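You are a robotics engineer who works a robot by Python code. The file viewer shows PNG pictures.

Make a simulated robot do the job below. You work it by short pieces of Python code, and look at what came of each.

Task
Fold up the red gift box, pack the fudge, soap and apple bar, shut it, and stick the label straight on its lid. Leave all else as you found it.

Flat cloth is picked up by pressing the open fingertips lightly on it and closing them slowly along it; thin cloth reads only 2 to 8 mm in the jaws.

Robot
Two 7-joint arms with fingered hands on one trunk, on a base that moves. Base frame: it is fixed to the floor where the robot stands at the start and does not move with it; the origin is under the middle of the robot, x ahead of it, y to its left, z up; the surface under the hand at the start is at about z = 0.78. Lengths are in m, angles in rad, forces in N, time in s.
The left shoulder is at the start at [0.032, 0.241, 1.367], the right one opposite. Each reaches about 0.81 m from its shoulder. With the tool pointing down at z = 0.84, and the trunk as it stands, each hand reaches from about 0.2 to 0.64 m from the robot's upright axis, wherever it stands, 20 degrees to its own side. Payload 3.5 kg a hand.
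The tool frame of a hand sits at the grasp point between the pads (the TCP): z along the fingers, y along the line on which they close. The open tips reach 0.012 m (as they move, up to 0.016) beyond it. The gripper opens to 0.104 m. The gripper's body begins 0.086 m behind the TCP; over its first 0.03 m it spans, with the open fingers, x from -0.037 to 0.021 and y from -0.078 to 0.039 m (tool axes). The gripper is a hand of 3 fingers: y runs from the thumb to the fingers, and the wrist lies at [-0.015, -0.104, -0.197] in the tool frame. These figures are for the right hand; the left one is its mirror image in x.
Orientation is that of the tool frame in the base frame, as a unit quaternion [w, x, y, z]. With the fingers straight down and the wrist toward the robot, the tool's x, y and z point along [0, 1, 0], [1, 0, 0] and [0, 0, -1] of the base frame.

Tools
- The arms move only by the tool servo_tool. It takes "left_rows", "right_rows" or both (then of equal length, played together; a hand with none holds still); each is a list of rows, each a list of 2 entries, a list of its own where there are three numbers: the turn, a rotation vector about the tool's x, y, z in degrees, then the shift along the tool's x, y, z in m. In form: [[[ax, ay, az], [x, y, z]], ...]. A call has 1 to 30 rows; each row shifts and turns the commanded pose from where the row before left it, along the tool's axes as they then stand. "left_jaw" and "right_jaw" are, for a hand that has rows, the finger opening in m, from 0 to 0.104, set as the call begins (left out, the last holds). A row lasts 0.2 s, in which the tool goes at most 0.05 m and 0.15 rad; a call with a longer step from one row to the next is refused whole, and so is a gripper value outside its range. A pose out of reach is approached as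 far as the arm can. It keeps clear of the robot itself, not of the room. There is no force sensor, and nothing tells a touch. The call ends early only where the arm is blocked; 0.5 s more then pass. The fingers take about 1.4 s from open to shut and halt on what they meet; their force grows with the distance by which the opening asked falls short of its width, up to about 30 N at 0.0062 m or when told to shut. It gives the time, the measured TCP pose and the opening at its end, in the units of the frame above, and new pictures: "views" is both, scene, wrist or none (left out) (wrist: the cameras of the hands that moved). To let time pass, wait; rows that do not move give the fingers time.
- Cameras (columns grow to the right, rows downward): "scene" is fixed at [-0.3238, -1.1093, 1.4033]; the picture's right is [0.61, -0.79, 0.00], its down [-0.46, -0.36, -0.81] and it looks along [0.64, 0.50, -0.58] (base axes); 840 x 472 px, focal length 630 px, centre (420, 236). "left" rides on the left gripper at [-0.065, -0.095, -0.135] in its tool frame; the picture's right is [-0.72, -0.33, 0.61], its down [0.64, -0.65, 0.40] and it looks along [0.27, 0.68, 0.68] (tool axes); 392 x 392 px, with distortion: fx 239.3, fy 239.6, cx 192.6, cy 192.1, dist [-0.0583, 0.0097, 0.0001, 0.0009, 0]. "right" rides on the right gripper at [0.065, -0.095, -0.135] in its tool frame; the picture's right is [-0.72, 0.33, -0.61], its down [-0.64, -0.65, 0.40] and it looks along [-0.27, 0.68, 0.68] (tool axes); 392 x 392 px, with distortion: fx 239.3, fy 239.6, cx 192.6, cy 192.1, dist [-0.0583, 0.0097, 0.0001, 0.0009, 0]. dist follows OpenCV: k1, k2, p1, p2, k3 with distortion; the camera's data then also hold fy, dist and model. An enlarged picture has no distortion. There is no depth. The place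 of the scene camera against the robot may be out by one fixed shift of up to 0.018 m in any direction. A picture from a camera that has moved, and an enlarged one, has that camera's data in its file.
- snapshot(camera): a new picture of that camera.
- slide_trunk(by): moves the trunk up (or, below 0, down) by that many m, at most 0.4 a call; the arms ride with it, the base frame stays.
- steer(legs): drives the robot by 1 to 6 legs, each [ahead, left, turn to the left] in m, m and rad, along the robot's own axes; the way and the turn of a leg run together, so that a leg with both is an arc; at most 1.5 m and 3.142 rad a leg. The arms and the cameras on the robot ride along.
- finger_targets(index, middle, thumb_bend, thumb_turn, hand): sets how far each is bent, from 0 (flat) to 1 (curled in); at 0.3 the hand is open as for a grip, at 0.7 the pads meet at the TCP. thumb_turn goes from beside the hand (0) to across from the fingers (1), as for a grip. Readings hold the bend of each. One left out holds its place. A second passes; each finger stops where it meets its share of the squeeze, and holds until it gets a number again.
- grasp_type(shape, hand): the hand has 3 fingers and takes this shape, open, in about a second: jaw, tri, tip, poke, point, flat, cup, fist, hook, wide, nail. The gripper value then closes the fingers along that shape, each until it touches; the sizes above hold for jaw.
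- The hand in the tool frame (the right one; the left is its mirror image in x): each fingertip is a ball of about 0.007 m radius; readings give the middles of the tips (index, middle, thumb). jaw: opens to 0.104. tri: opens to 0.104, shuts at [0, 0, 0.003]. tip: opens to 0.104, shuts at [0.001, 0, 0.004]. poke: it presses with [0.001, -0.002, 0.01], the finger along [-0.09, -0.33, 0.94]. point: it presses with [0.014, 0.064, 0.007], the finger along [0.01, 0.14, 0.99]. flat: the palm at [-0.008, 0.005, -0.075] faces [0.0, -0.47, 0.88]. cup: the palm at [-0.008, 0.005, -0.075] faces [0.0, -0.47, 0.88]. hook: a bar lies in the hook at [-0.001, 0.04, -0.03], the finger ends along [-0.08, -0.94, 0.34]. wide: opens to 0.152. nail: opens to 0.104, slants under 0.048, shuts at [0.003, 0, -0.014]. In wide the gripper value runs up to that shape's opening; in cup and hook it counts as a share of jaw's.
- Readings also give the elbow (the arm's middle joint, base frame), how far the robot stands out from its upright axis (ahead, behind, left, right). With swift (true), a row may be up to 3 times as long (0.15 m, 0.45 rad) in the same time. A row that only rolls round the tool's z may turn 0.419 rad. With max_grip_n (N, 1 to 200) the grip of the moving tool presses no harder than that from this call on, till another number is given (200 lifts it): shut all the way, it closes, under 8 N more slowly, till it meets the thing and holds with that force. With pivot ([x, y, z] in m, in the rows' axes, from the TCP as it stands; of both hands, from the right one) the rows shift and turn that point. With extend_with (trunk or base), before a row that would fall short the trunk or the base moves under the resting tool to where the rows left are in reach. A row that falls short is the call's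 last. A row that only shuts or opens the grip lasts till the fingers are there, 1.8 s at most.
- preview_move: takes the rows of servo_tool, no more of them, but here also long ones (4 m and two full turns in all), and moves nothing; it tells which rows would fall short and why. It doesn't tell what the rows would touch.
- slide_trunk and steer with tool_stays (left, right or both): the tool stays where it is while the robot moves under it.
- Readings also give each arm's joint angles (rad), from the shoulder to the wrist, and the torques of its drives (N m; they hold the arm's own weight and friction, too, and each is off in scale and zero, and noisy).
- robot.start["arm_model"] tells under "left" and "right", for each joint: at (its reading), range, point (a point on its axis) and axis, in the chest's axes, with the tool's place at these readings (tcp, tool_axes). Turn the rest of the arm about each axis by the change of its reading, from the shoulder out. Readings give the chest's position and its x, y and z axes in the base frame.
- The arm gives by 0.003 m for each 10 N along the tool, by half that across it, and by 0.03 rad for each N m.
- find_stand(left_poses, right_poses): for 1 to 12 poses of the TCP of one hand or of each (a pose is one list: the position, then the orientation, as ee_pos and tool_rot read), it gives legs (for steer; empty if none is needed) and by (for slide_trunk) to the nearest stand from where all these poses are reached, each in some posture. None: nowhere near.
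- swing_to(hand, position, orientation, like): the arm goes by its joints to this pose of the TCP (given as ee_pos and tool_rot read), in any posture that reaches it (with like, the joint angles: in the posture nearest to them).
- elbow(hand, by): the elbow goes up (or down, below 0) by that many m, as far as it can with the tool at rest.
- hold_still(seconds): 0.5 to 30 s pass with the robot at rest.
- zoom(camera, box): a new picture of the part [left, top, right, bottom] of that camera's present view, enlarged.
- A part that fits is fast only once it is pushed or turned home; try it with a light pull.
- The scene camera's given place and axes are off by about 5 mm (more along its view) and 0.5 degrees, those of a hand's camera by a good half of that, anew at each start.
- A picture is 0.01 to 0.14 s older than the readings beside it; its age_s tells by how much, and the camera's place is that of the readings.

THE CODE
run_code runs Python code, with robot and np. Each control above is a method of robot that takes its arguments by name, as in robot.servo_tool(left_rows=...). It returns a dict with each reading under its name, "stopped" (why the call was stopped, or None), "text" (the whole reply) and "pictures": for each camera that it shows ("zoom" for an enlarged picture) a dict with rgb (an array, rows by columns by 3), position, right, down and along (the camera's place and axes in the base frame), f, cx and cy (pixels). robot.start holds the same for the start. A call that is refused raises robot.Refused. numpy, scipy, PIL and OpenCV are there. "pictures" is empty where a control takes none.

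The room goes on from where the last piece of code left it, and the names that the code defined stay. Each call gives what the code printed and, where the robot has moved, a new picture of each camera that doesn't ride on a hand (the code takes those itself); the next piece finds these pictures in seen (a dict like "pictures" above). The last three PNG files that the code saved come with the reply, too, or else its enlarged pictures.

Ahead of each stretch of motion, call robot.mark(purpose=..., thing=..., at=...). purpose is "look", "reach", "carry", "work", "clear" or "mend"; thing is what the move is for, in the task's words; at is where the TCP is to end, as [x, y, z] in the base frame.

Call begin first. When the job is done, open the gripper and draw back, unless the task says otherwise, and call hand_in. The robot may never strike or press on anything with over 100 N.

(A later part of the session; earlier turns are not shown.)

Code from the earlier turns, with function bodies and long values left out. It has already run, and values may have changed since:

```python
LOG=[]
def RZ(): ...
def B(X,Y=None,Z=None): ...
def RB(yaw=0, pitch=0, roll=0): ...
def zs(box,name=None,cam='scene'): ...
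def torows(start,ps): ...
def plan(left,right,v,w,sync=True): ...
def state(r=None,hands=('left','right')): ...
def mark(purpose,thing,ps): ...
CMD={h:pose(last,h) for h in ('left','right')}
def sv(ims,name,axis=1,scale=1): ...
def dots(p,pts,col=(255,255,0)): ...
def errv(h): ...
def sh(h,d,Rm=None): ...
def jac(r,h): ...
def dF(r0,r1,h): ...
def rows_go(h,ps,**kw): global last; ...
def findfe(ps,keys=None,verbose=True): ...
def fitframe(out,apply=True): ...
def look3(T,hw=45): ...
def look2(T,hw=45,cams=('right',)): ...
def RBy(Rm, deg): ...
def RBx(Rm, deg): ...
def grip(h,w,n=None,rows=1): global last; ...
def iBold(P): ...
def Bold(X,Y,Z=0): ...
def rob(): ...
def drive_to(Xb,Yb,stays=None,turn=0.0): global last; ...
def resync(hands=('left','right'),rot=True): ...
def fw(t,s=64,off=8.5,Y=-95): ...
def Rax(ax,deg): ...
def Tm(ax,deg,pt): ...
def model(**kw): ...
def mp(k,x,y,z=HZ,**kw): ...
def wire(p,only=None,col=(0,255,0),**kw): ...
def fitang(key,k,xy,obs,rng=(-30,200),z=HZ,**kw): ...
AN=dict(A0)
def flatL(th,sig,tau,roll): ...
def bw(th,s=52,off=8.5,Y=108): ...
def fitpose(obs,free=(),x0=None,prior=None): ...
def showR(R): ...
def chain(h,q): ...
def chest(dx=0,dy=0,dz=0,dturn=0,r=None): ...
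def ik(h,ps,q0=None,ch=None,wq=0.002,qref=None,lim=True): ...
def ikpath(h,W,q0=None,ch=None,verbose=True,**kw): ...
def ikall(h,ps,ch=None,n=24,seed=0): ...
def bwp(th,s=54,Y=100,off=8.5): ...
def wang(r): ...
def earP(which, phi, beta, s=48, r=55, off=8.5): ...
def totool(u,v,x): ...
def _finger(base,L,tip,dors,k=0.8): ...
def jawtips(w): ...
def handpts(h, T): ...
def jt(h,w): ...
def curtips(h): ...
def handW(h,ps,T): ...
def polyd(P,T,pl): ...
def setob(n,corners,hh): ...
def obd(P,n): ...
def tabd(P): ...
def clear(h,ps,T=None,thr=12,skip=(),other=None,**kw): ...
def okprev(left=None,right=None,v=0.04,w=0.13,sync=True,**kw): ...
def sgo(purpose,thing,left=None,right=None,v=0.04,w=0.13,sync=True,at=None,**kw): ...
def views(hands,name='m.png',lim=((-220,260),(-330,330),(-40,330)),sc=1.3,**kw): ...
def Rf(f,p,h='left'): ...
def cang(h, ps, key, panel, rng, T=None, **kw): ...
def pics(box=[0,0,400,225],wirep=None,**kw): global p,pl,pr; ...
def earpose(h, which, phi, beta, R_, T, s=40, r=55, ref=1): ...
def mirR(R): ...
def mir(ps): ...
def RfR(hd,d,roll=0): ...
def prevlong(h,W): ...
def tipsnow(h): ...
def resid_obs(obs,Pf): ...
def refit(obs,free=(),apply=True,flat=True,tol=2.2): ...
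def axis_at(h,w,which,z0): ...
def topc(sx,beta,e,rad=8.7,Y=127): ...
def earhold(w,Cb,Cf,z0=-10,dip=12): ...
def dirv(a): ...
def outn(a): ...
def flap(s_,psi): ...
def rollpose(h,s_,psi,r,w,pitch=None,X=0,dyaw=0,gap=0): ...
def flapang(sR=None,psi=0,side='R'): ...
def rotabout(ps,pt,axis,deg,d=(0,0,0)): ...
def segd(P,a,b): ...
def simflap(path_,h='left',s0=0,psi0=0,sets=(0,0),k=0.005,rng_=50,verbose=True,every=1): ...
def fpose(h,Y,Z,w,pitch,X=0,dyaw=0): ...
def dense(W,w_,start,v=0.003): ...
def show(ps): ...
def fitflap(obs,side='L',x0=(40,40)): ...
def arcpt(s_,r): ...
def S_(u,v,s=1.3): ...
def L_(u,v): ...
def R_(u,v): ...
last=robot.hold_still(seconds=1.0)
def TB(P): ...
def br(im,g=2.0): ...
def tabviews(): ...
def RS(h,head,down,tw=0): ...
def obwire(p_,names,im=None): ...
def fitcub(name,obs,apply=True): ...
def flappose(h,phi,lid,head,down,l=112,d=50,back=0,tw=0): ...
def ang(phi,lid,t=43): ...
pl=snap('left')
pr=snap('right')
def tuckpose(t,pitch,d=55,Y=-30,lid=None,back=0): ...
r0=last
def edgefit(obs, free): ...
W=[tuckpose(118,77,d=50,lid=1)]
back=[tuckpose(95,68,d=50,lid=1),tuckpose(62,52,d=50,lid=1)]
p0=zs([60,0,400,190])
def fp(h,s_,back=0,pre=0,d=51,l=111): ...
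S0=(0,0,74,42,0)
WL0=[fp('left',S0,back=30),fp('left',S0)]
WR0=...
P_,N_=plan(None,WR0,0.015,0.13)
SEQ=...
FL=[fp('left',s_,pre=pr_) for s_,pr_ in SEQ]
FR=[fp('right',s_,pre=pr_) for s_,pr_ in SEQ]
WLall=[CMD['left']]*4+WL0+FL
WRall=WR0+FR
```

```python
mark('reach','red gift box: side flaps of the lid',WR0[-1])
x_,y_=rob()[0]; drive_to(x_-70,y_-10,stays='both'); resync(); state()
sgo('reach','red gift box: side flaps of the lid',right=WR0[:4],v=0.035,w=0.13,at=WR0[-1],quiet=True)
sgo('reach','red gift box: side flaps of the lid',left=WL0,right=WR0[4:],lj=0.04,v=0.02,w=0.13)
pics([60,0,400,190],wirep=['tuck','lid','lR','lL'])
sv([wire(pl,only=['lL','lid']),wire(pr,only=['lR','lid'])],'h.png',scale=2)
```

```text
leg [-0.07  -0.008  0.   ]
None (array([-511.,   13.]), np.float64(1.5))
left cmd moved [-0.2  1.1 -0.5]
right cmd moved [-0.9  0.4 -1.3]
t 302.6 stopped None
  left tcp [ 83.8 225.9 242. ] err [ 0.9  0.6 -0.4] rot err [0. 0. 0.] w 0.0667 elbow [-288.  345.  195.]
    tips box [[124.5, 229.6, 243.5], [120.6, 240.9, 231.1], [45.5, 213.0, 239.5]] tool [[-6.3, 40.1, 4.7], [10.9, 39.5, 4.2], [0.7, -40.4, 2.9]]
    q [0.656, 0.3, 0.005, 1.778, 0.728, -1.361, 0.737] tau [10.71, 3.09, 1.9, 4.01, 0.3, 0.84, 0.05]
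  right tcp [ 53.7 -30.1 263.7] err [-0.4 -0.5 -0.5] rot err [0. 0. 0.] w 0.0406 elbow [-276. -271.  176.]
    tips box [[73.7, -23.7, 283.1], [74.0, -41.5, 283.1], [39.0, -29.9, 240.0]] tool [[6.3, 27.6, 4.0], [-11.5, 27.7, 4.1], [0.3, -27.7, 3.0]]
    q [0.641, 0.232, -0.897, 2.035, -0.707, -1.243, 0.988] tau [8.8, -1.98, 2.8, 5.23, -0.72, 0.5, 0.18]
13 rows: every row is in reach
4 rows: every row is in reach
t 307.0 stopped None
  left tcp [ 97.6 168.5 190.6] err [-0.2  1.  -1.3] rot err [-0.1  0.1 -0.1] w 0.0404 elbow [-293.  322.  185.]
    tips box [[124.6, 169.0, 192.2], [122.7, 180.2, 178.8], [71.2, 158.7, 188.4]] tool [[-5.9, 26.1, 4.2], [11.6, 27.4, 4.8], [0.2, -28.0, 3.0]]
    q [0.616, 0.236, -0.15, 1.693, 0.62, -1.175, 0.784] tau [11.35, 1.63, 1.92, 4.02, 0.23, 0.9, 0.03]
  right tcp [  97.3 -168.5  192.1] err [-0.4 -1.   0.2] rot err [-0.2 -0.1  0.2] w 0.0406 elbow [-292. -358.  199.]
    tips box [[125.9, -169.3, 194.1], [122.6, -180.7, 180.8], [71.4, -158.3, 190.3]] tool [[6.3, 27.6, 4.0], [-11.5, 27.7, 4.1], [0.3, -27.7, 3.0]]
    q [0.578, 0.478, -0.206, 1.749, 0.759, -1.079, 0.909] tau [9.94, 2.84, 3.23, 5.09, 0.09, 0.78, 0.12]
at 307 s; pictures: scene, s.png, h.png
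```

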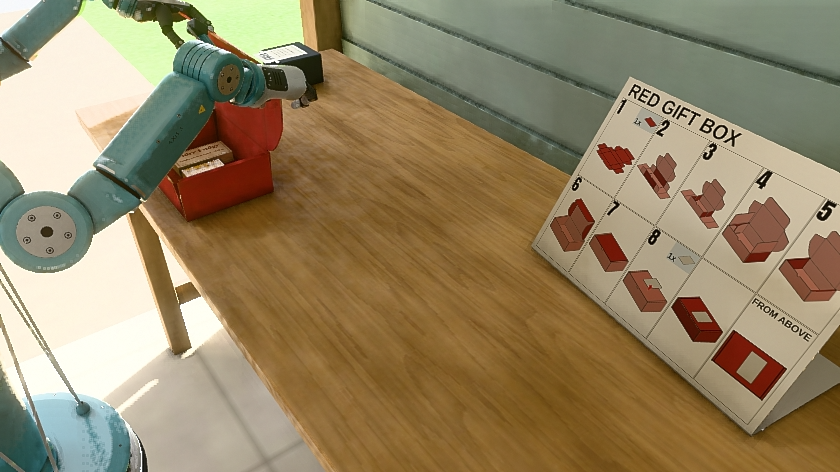

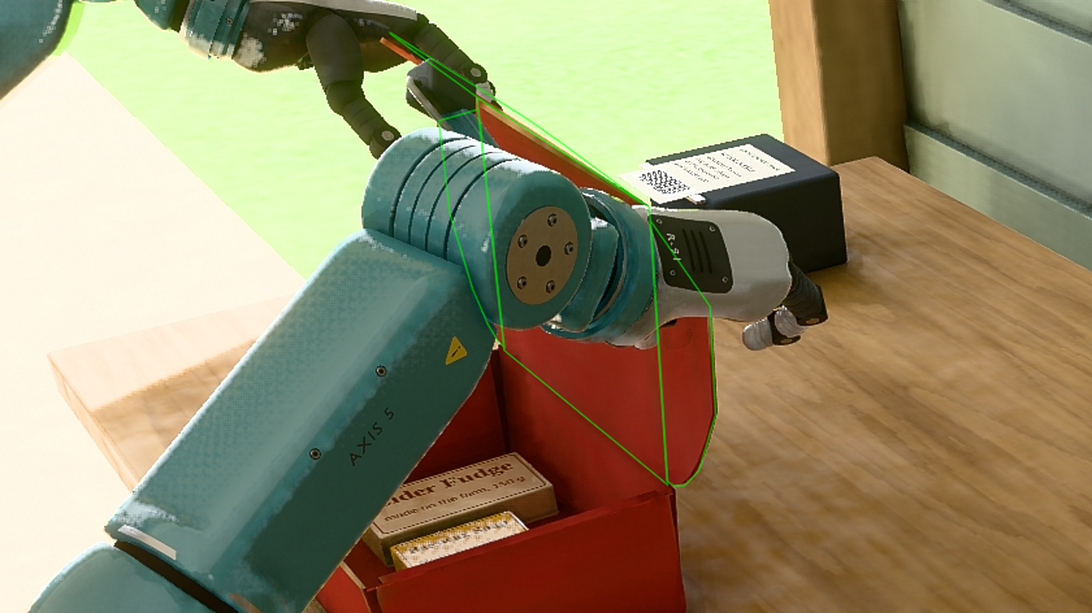

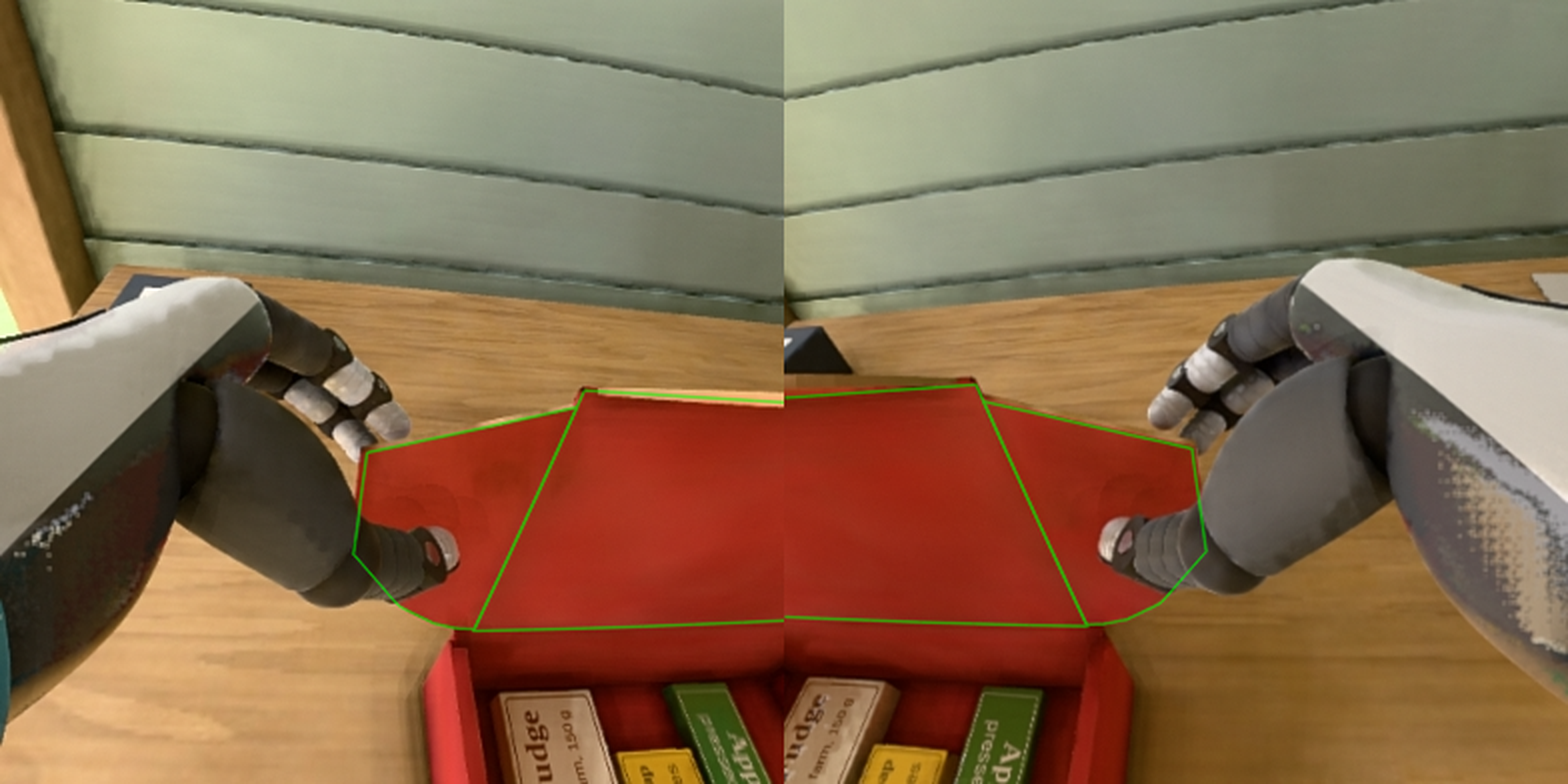

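```python
DD=49
sgo('work','red gift box: fold the side flaps of the lid',left=[fp('left',S0,d=DD)]*4,right=[fp('right',S0,d=DD)]*4,lj=0.0,rj=0.0,v=0.001,w=0.1,max_grip_n=18,quiet=True)
last=robot.hold_still(seconds=0.5); state(); r0=last
FL=[fp('left',s_,pre=pr_,d=DD) for s_,pr_ in SEQ]; FR=[fp('right',s_,pre=pr_,d=DD) for s_,pr_ in SEQ]
print(last['left_grip_width'],last['right_grip_width'])
```

```text
3 rows: every row is in reach
t 308.7 stopped None
  left tcp [ 97.7 166.1 190.8] err [-0.   0.6 -1.1] rot err [-0.1  0.3 -0.1] w 0.0001 elbow [-295.  325.  184.]
    tips box [[102.3, 160.5, 192.7], [101.4, 171.0, 179.1], [88.5, 160.6, 187.1]] tool [[-5.9, 2.9, 3.7], [11.1, 4.9, 5.2], [0.9, -10.3, 4.5]]
    q [0.614, 0.232, -0.152, 1.696, 0.614, -1.176, 0.787] tau [11.48, 2.14, 1.79, 4.31, 0.39, 0.77, 0.01]
  right tcp [  97.8 -165.5  192.9] err [ 0.1 -0.   1. ] rot err [-0.1 -0.1  0.2] w 0.0028 elbow [-291. -355.  200.]
    tips box [[107.6, -161.7, 194.8], [104.2, -172.9, 182.1], [88.8, -160.0, 191.2]] tool [[5.7, 8.3, 3.5], [-11.6, 8.2, 3.3], [0.6, -10.2, 3.2]]
    q [0.579, 0.475, -0.208, 1.751, 0.754, -1.082, 0.913] tau [10.14, 2.96, 3.03, 5.06, 0.09, 0.82, 0.11]
0.0001 0.0028
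at 309 s; pictures: scene
```

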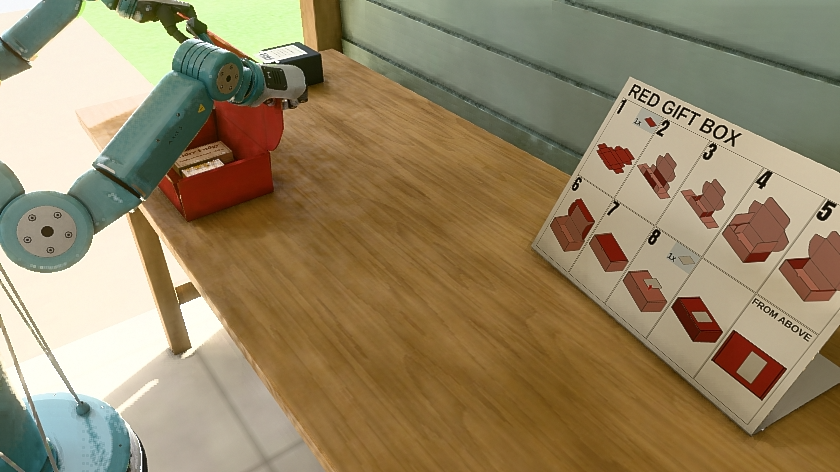

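```python
sgo('work','red gift box: fold the side flaps of the lid',left=FL[:3],right=FR[:3],v=0.008,w=0.08,at=FL[4])
print(dF(r0,last,'left'),dF(r0,last,'right'))
a=dict(lL=50,lR=50,lid=0)
pics([60,0,400,190],wirep=['tuck','lid','lR','lL','sR'],**a)
sv([wire(pl,only=['lL','lid'],**a),wire(pr,only=['lR','lid'],**a)],'h.png',scale=2)
```

```text
7 rows: every row is in reach
t 310.8 stopped None
  left tcp [ 60.9 145.8 192.5] err [ 1.3  3.1 -2.8] rot err [-0.3  0.3 -0.3] w 0.0001 elbow [-314.  310.  170.]
    tips box [[68.3, 141.6, 194.4], [58.7, 150.6, 182.1], [55.1, 136.8, 192.9]] tool [[-7.1, 2.3, 4.6], [10.8, 3.2, 2.9], [-0.9, -10.3, 2.8]]
    q [0.531, 0.208, -0.365, 1.991, 0.103, -1.414, 1.532] tau [10.53, -2.2, -0.85, 5.9, 1.4, 1.61, 0.03]
  right tcp [  60.2 -146.7  195.7] err [ 0.6 -4.1  0.4] rot err [-0.5 -0.2  0.5] w 0.0013 elbow [-314. -296.  163.]
    tips box [[68.8, -145.1, 198.8], [59.8, -152.1, 185.9], [56.9, -140.4, 196.0]] tool [[7.6, 4.7, 2.7], [-9.6, 4.8, 3.0], [1.1, -6.7, 2.3]]
    q [0.463, 0.267, -0.237, 2.066, 0.152, -1.433, 1.491] tau [10.17, -1.9, -0.29, 6.2, 1.09, 1.28, 0.11]
[-0.6  6.7 -1. ] [-0.6 -6.7  0.1]
at 311 s; pictures: scene, s.png, h.png
```

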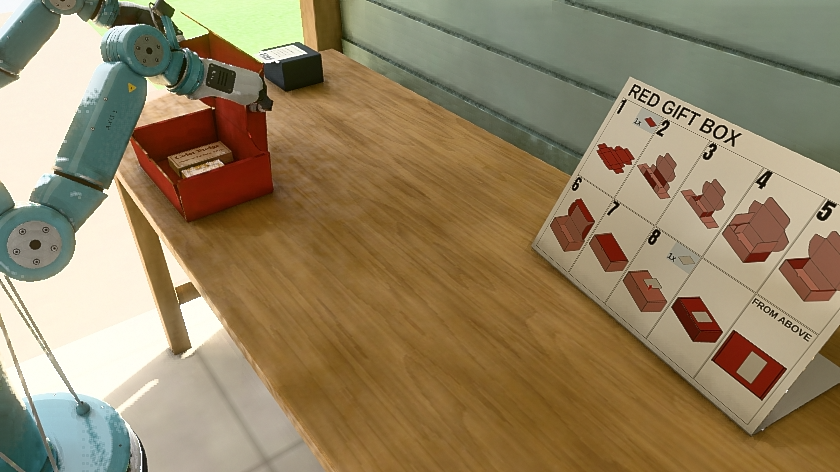

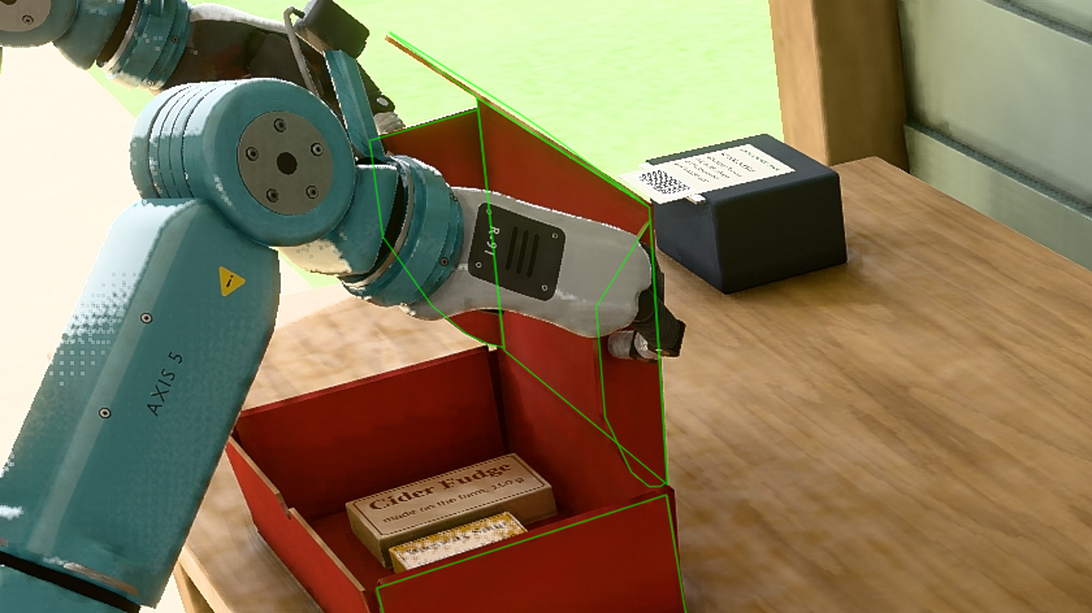

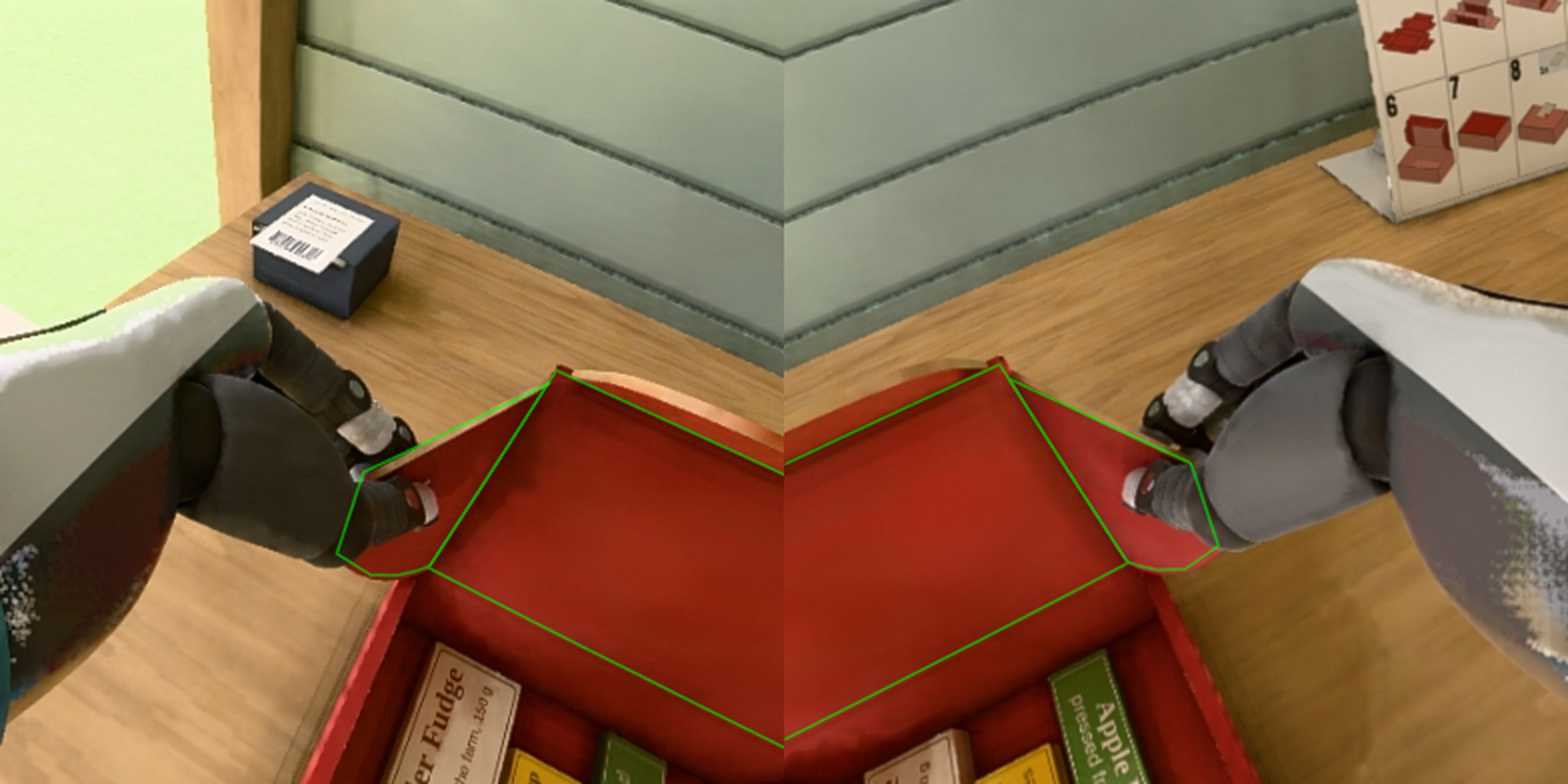

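```python
labL=zs([115,85,205,175],cam='left'); labS=zs([245,32,335,92])
sv([labL['rgb']],'z.png',scale=2.2)
sgo('work','red gift box: fold the side flaps of the lid',left=FL[3:5],right=FR[3:5],v=0.008,w=0.08)
print(dF(r0,last,'left'),dF(r0,last,'right'))
a=dict(lL=95,lR=95,lid=0)
pics([60,0,400,190],wirep=['tuck','lid','lR','lL','sR'],**a)
sv([wire(pl,only=['lL','lR','lid'],**a),wire(pr,only=['lL','lR','lid'],**a)],'h.png',scale=2)
```

```text
6 rows: every row is in reach
t 312.5 stopped None
  left tcp [ 47.3 117.6 194.9] err [-0.4 12.  -1.3] rot err [-2.6 -0.  -0. ] w 0.0005 elbow [-281.  303.  185.]
    tips box [[57.1, 120.3, 195.2], [45.0, 123.7, 181.9], [46.3, 108.2, 196.8]] tool [[-6.6, 6.0, 4.8], [11.5, 8.2, 3.5], [-1.2, -9.2, 2.7]]
    q [0.675, 0.209, -0.707, 1.979, -0.133, -1.71, 2.227] tau [10.65, -9.62, -3.5, 7.12, 3.34, 3.76, -0.17]
  right tcp [  49.8 -116.8  197. ] err [  2.  -11.1   0.8] rot err [-2.9  0.1  0.4] w 0.0045 elbow [-289. -275.  171.]
    tips box [[60.3, -121.6, 197.6], [48.0, -124.0, 184.4], [49.8, -108.1, 199.5]] tool [[7.3, 8.0, 4.1], [-10.8, 9.3, 3.1], [2.2, -8.4, 2.6]]
    q [0.564, 0.222, -0.534, 2.072, -0.173, -1.714, 2.108] tau [9.38, -8.87, -3.9, 6.65, 3.59, 2.82, -0.16]
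[-1.2 19.5 -0.6] [  1.2 -19.2   0.9]
at 312 s; pictures: scene, z.png, s.png, h.png
```

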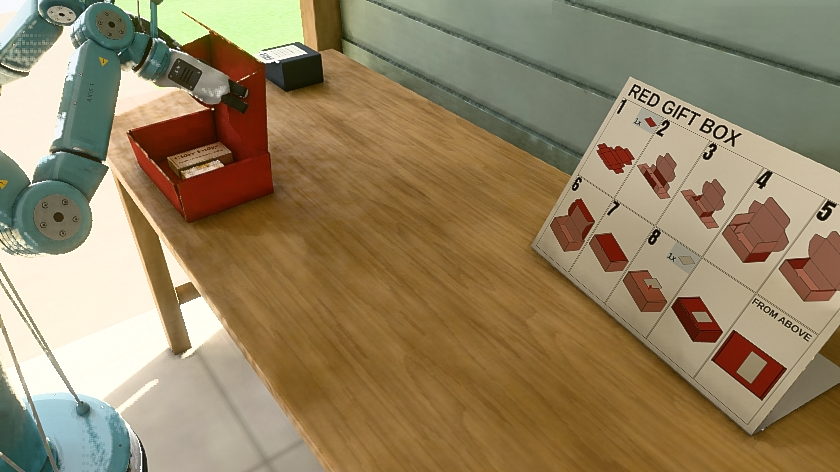

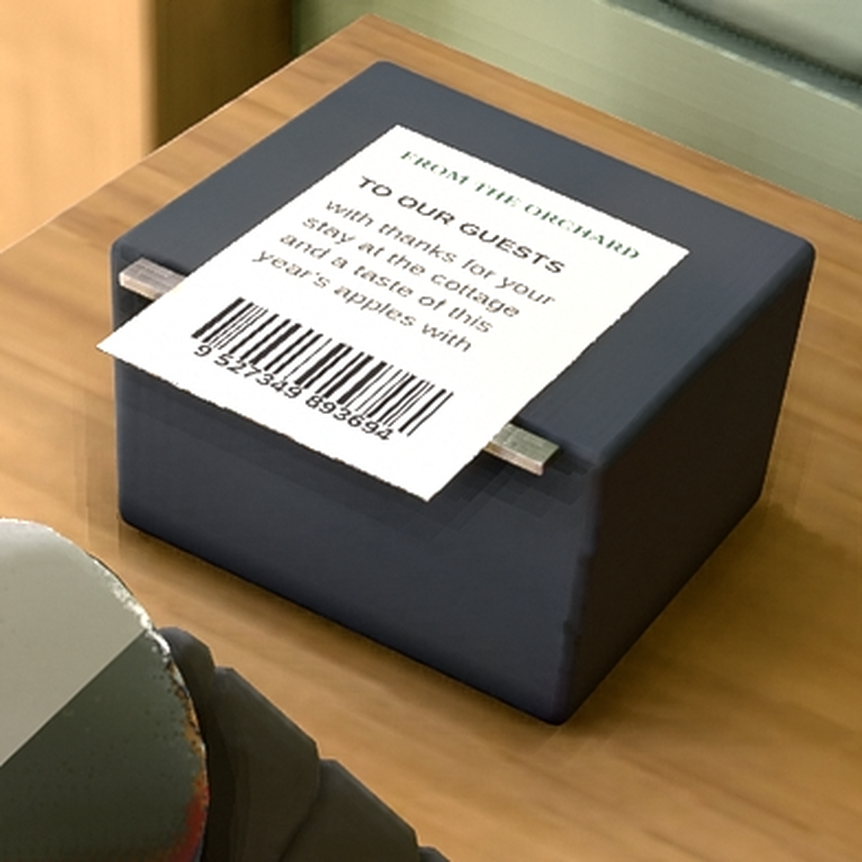

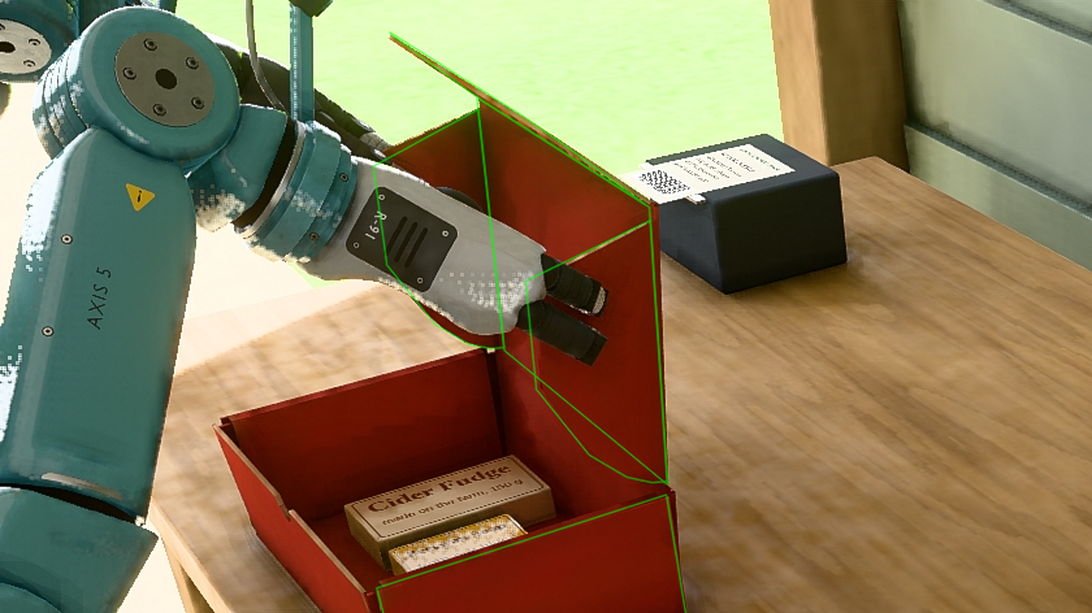

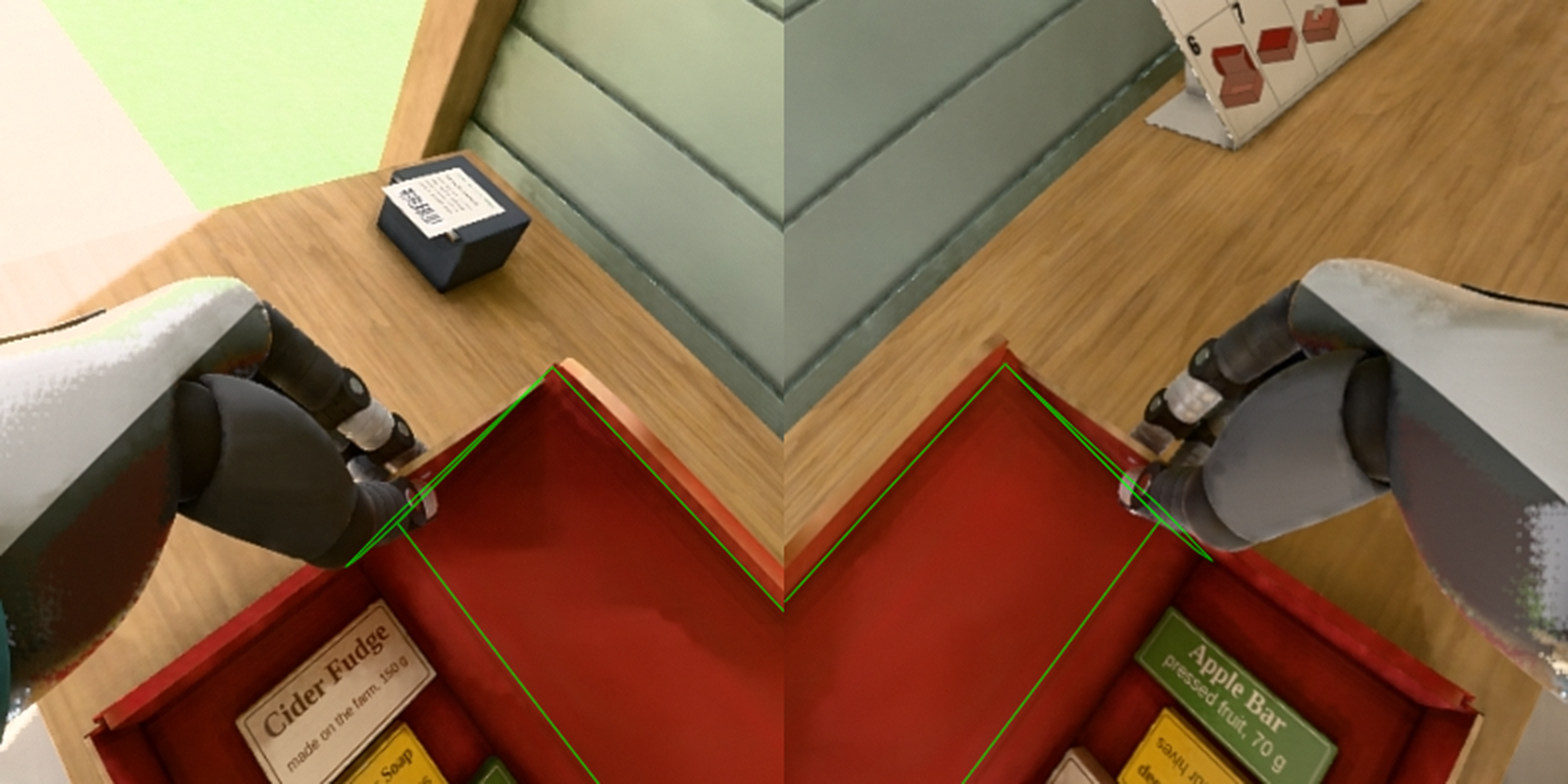

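```python
labL2=zs([180,62,275,157],cam='left')
last=robot.servo_tool(left_rows=[[[0,0,0],[0,0,0]]]*3,right_rows=[[[0,0,0],[0,0,0]]]*3,left_jaw=0.0,right_jaw=0.0,max_grip_n=8); LOG.append(last); state()
print(dF(r0,last,'left'),dF(r0,last,'right'))
a=dict(lL=95,lR=95,lid=0)
pics([60,0,400,190],wirep=['tuck','lid','lR','lL','sR'],**a)
sv([wire(pl,only=['lL','lR','lid'],**a),wire(pr,only=['lL','lR','lid'],**a)],'h.png',scale=2)
```

```text
t 313.5 stopped None
  left tcp [ 46.8 113.2 196.4] err [-0.9  7.5  0.2] rot err [-1.7  0.1 -0.6] w 0.0007 elbow [-280.  296.  187.]
    tips box [[58.4, 116.4, 195.3], [44.5, 118.5, 182.0], [44.9, 102.2, 199.0]] tool [[-6.8, 7.6, 6.4], [12.4, 8.1, 4.6], [-1.0, -11.1, 2.6]]
    q [0.675, 0.204, -0.705, 1.979, -0.124, -1.705, 2.229] tau [9.96, -6.14, -0.78, 5.98, 2.04, 2.9, -0.15]
  right tcp [  47.4 -111.9  199.4] err [-0.3 -6.3  3.2] rot err [-1.8  0.3  0.3] w 0.0029 elbow [-292. -273.  172.]
    tips box [[59.9, -119.0, 199.3], [46.9, -119.5, 184.5], [45.9, -101.6, 201.6]] tool [[7.9, 11.0, 4.6], [-11.7, 10.8, 4.9], [1.0, -10.3, 2.8]]
    q [0.564, 0.218, -0.534, 2.075, -0.162, -1.705, 2.108] tau [6.86, -5.07, -1.87, 4.79, 2.44, 1.54, -0.16]
[-2.7 12.5 -0.2] [  0.6 -11.8   4.2]
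at 313 s; pictures: scene, s.png, h.png
```

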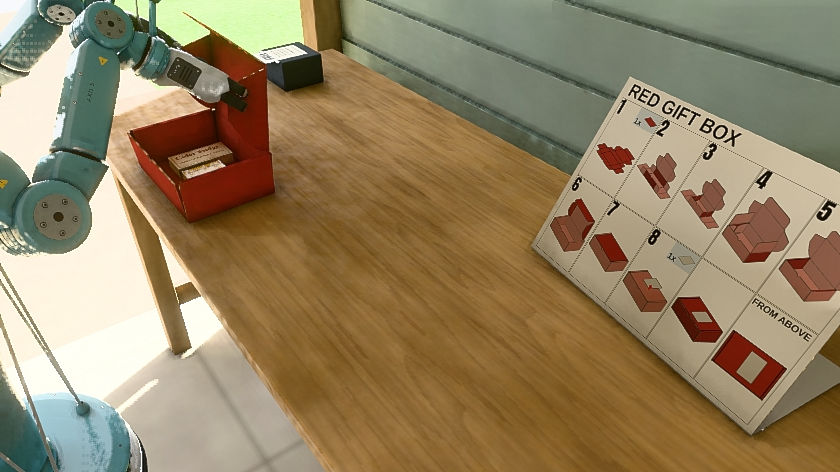

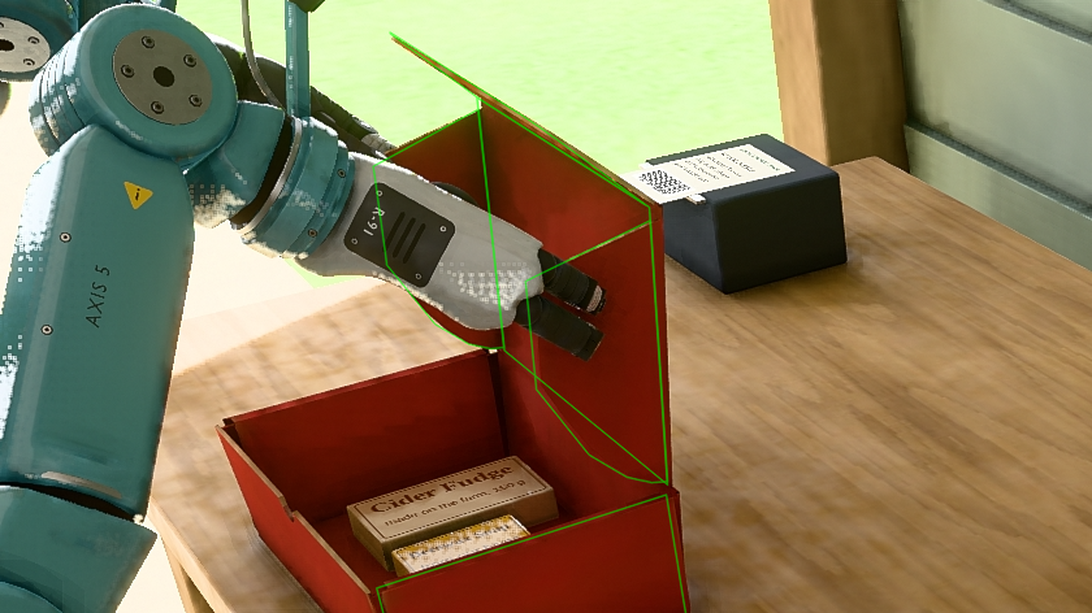

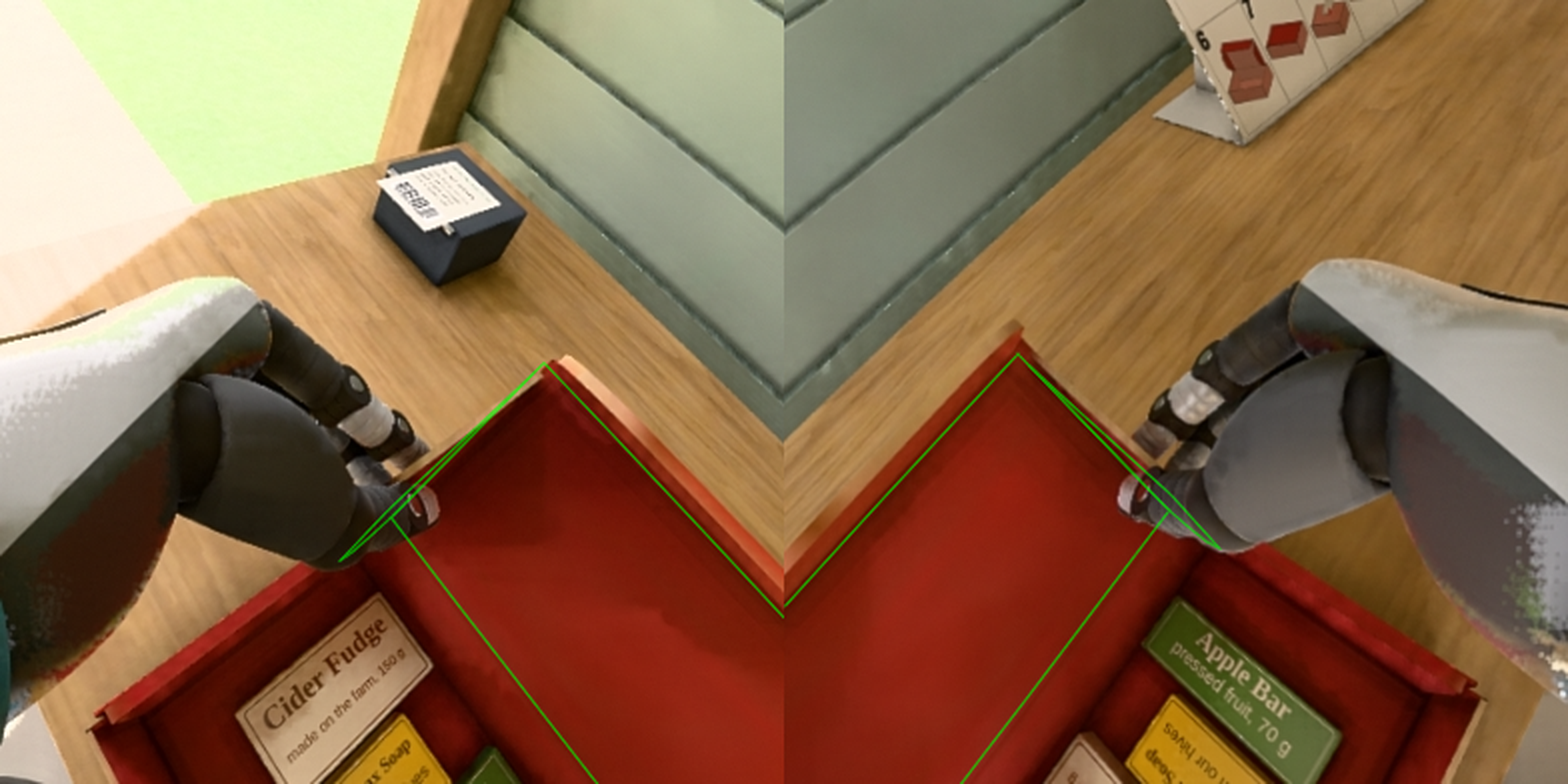

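```python
zq=zs([115,100,295,230]); zq1=zs([170,10,300,130]); zl=zs([20,160,320,392],cam='left'); zr=zs([70,145,370,392],cam='right')
sv([zq['rgb']],'s.png',scale=1.3); sv([zq1['rgb']],'z.png',scale=1.3); sv([zl['rgb'],zr['rgb']],'h.png',scale=2)
```

```text
at 313 s; pictures: s.png, z.png, h.png
```

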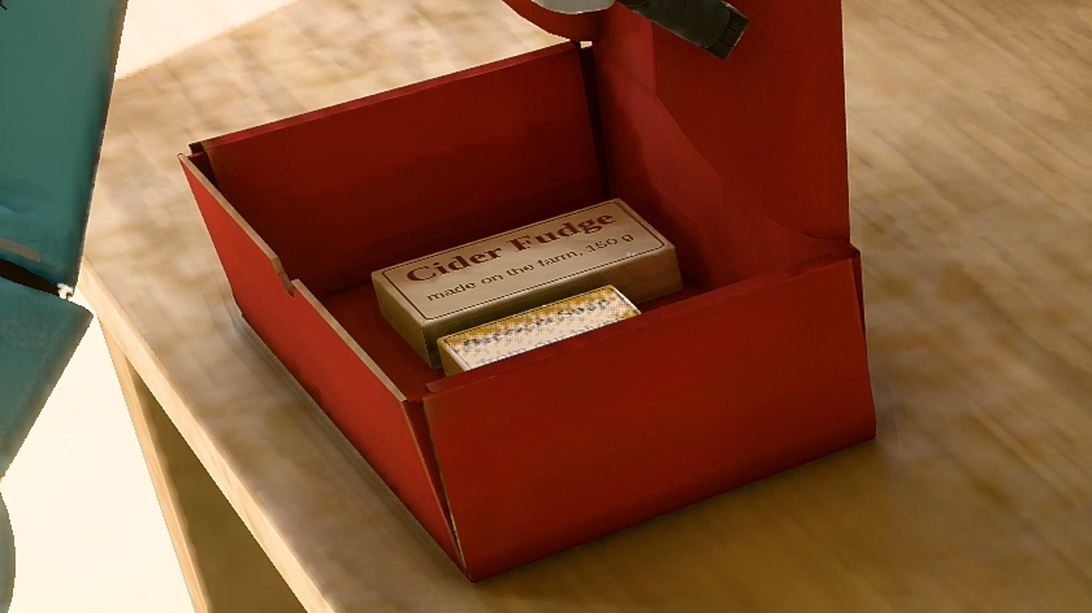

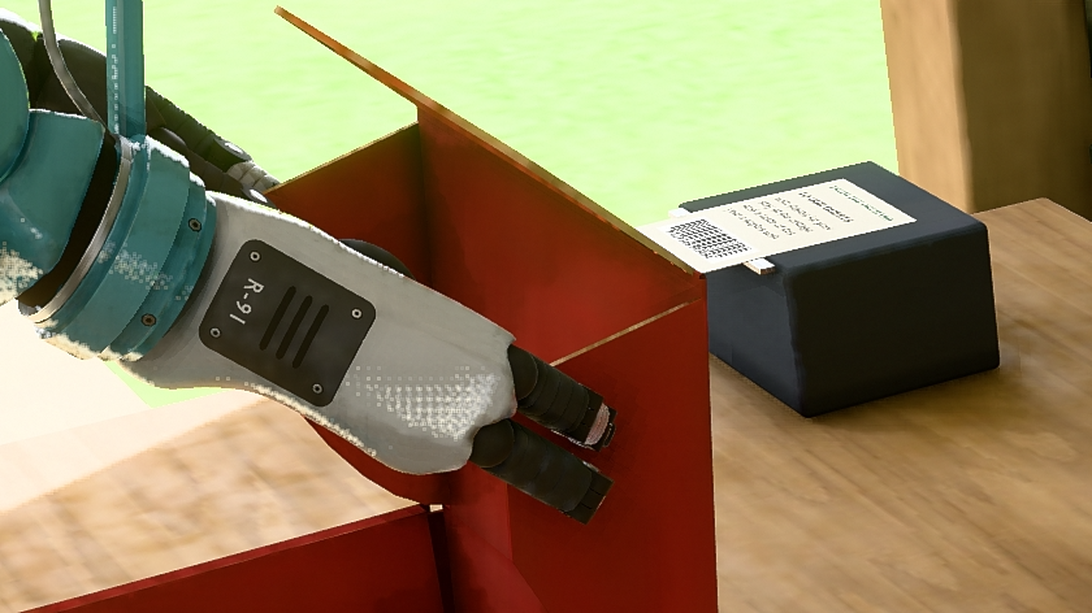

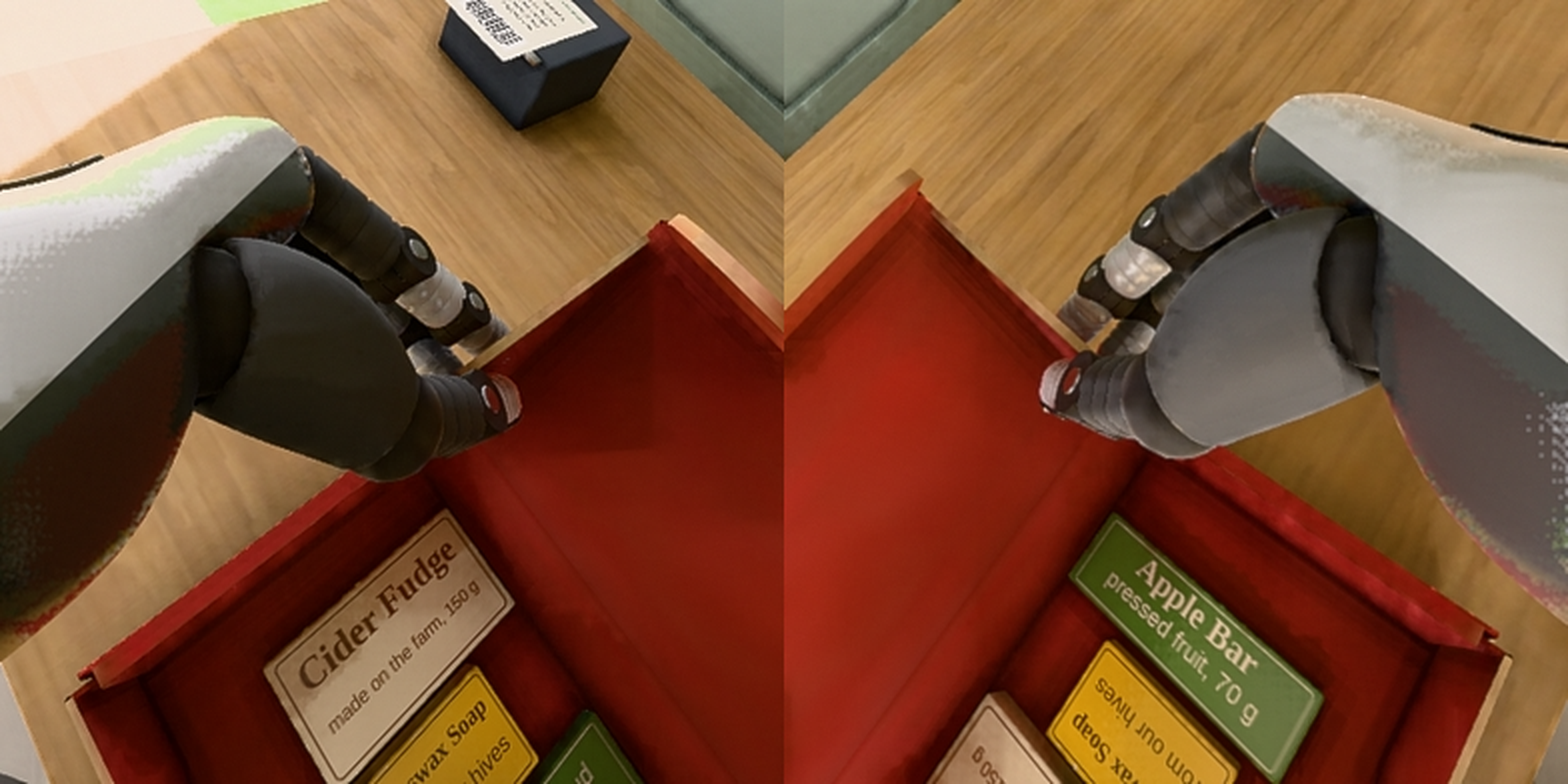

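```python
AN.update(lL=94,lR=94)
obs=[(zq,S_(875,437),'floor',(82,-126,0)),(zq,S_(473,582),'floor',(-82,-126,0)),(zq,S_(424,399),'sR',(-82,-203,0)),(zq,S_(852,259),'sR',(82,-203,0)),(zq,S_(403,403),'f',(-158.5,-122,1.4)),(zq,S_(180,155),'f',(-158.5,122,1.4)),
(zq,S_(657,93),'lR',(227,-182,0)),(zq,S_(579,42),'sL',(82,203,2.8)),(zq,S_(190,144),'sL',(-82,203,1.4)),
(zq1,S_(706,279),'lid',(317,-114,0)),(zq1,S_(416,123),'lL',(310,114,2.8)),(zq1,S_(700,301),'lR',(310,-114,1.4)),
(zl,L_(663,221),'lid',(317,114,1.4)),(zl,L_(468,367),'lL',(286,182,1.4)),(zl,L_(70,700),'f',(-158.5,122,1.4)),(zl,L_(79,669),'sL',(-82,203,0)),
(zr,R_(922,192),'lid',(317,-114,1.4)),(zr,R_(1083,349),'lR',(286,-182,1.4)),(zr,R_(1508,656),'f',(-158.5,-122,1.4)),(zr,R_(1499,633),'sR',(-82,-203,0))]
x=refit(obs,free=['f','b','lid','lL','lR'],apply=True); state()
```

```text
pose [-0.  -4.   0.2  0.  -0.   0.3] {'f': np.float64(84.8), 'b': np.float64(88.1), 'lid': np.float64(-7.1), 'lL': np.float64(87.2), 'lR': np.float64(95.1)} rms 1.19
  res [0.4, 1.1, 0.7, 1.8, 1.1, 0.4, 0.9, 0.8, 1.2, 1.2, 4.1, 1.9, 1.5, 3.4, 1.6, 2.9, 3.2, 4.1, 2.2, 3.3]
  applied
t 313.5 stopped None
  left tcp [ 47.5 116.9 196.4] err [-0.8  7.5  0.2] rot err [-1.7  0.1 -0.6] w 0.0007 elbow [-278.  302.  187.]
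    tips box [[59.1, 120.1, 195.3], [45.2, 122.2, 182.0], [45.5, 105.9, 199.0]] tool [[-6.8, 7.6, 6.4], [12.4, 8.1, 4.6], [-1.0, -11.1, 2.6]]
    q [0.675, 0.204, -0.705, 1.979, -0.124, -1.705, 2.229] tau [9.96, -6.14, -0.78, 5.98, 2.04, 2.9, -0.15]
  right tcp [  46.8 -108.2  199.4] err [-0.3 -6.3  3.2] rot err [-1.8  0.3  0.3] w 0.0029 elbow [-293. -267.  172.]
    tips box [[59.2, -115.3, 199.3], [46.3, -115.7, 184.5], [45.3, -97.8, 201.6]] tool [[7.9, 11.0, 4.6], [-11.7, 10.8, 4.9], [1.0, -10.3, 2.8]]
    q [0.564, 0.218, -0.534, 2.075, -0.162, -1.705, 2.108] tau [6.86, -5.07, -1.87, 4.79, 2.44, 1.54, -0.16]
at 313 s; pictures: none, as the robot has not moved
```

```python
x=fitpose(obs[:12],free=['f','b','lid','lR'],prior=np.array([.02,.02,5,20,20,.05]))
sv([wire(zq,only=['floor','sR','sL','iL','lR','lL','f','b'])],'s.png',scale=1.3); sv([wire(zq1,only=['lid','lR','lL','b'])],'z.png',scale=1.3); sv([wire(zl,only=['lid','lL','mL','f']),wire(zr,only=['lid','lR','mR','f'])],'h.png',scale=2)
```

```text
pose [0.1 0.1 0.  0.  0.  0.4] {'f': np.float64(84.7), 'b': np.float64(83.0), 'lid': np.float64(1.5), 'lR': np.float64(102.7)} rms 0.42
at 313 s; pictures: s.png, z.png, h.png
```

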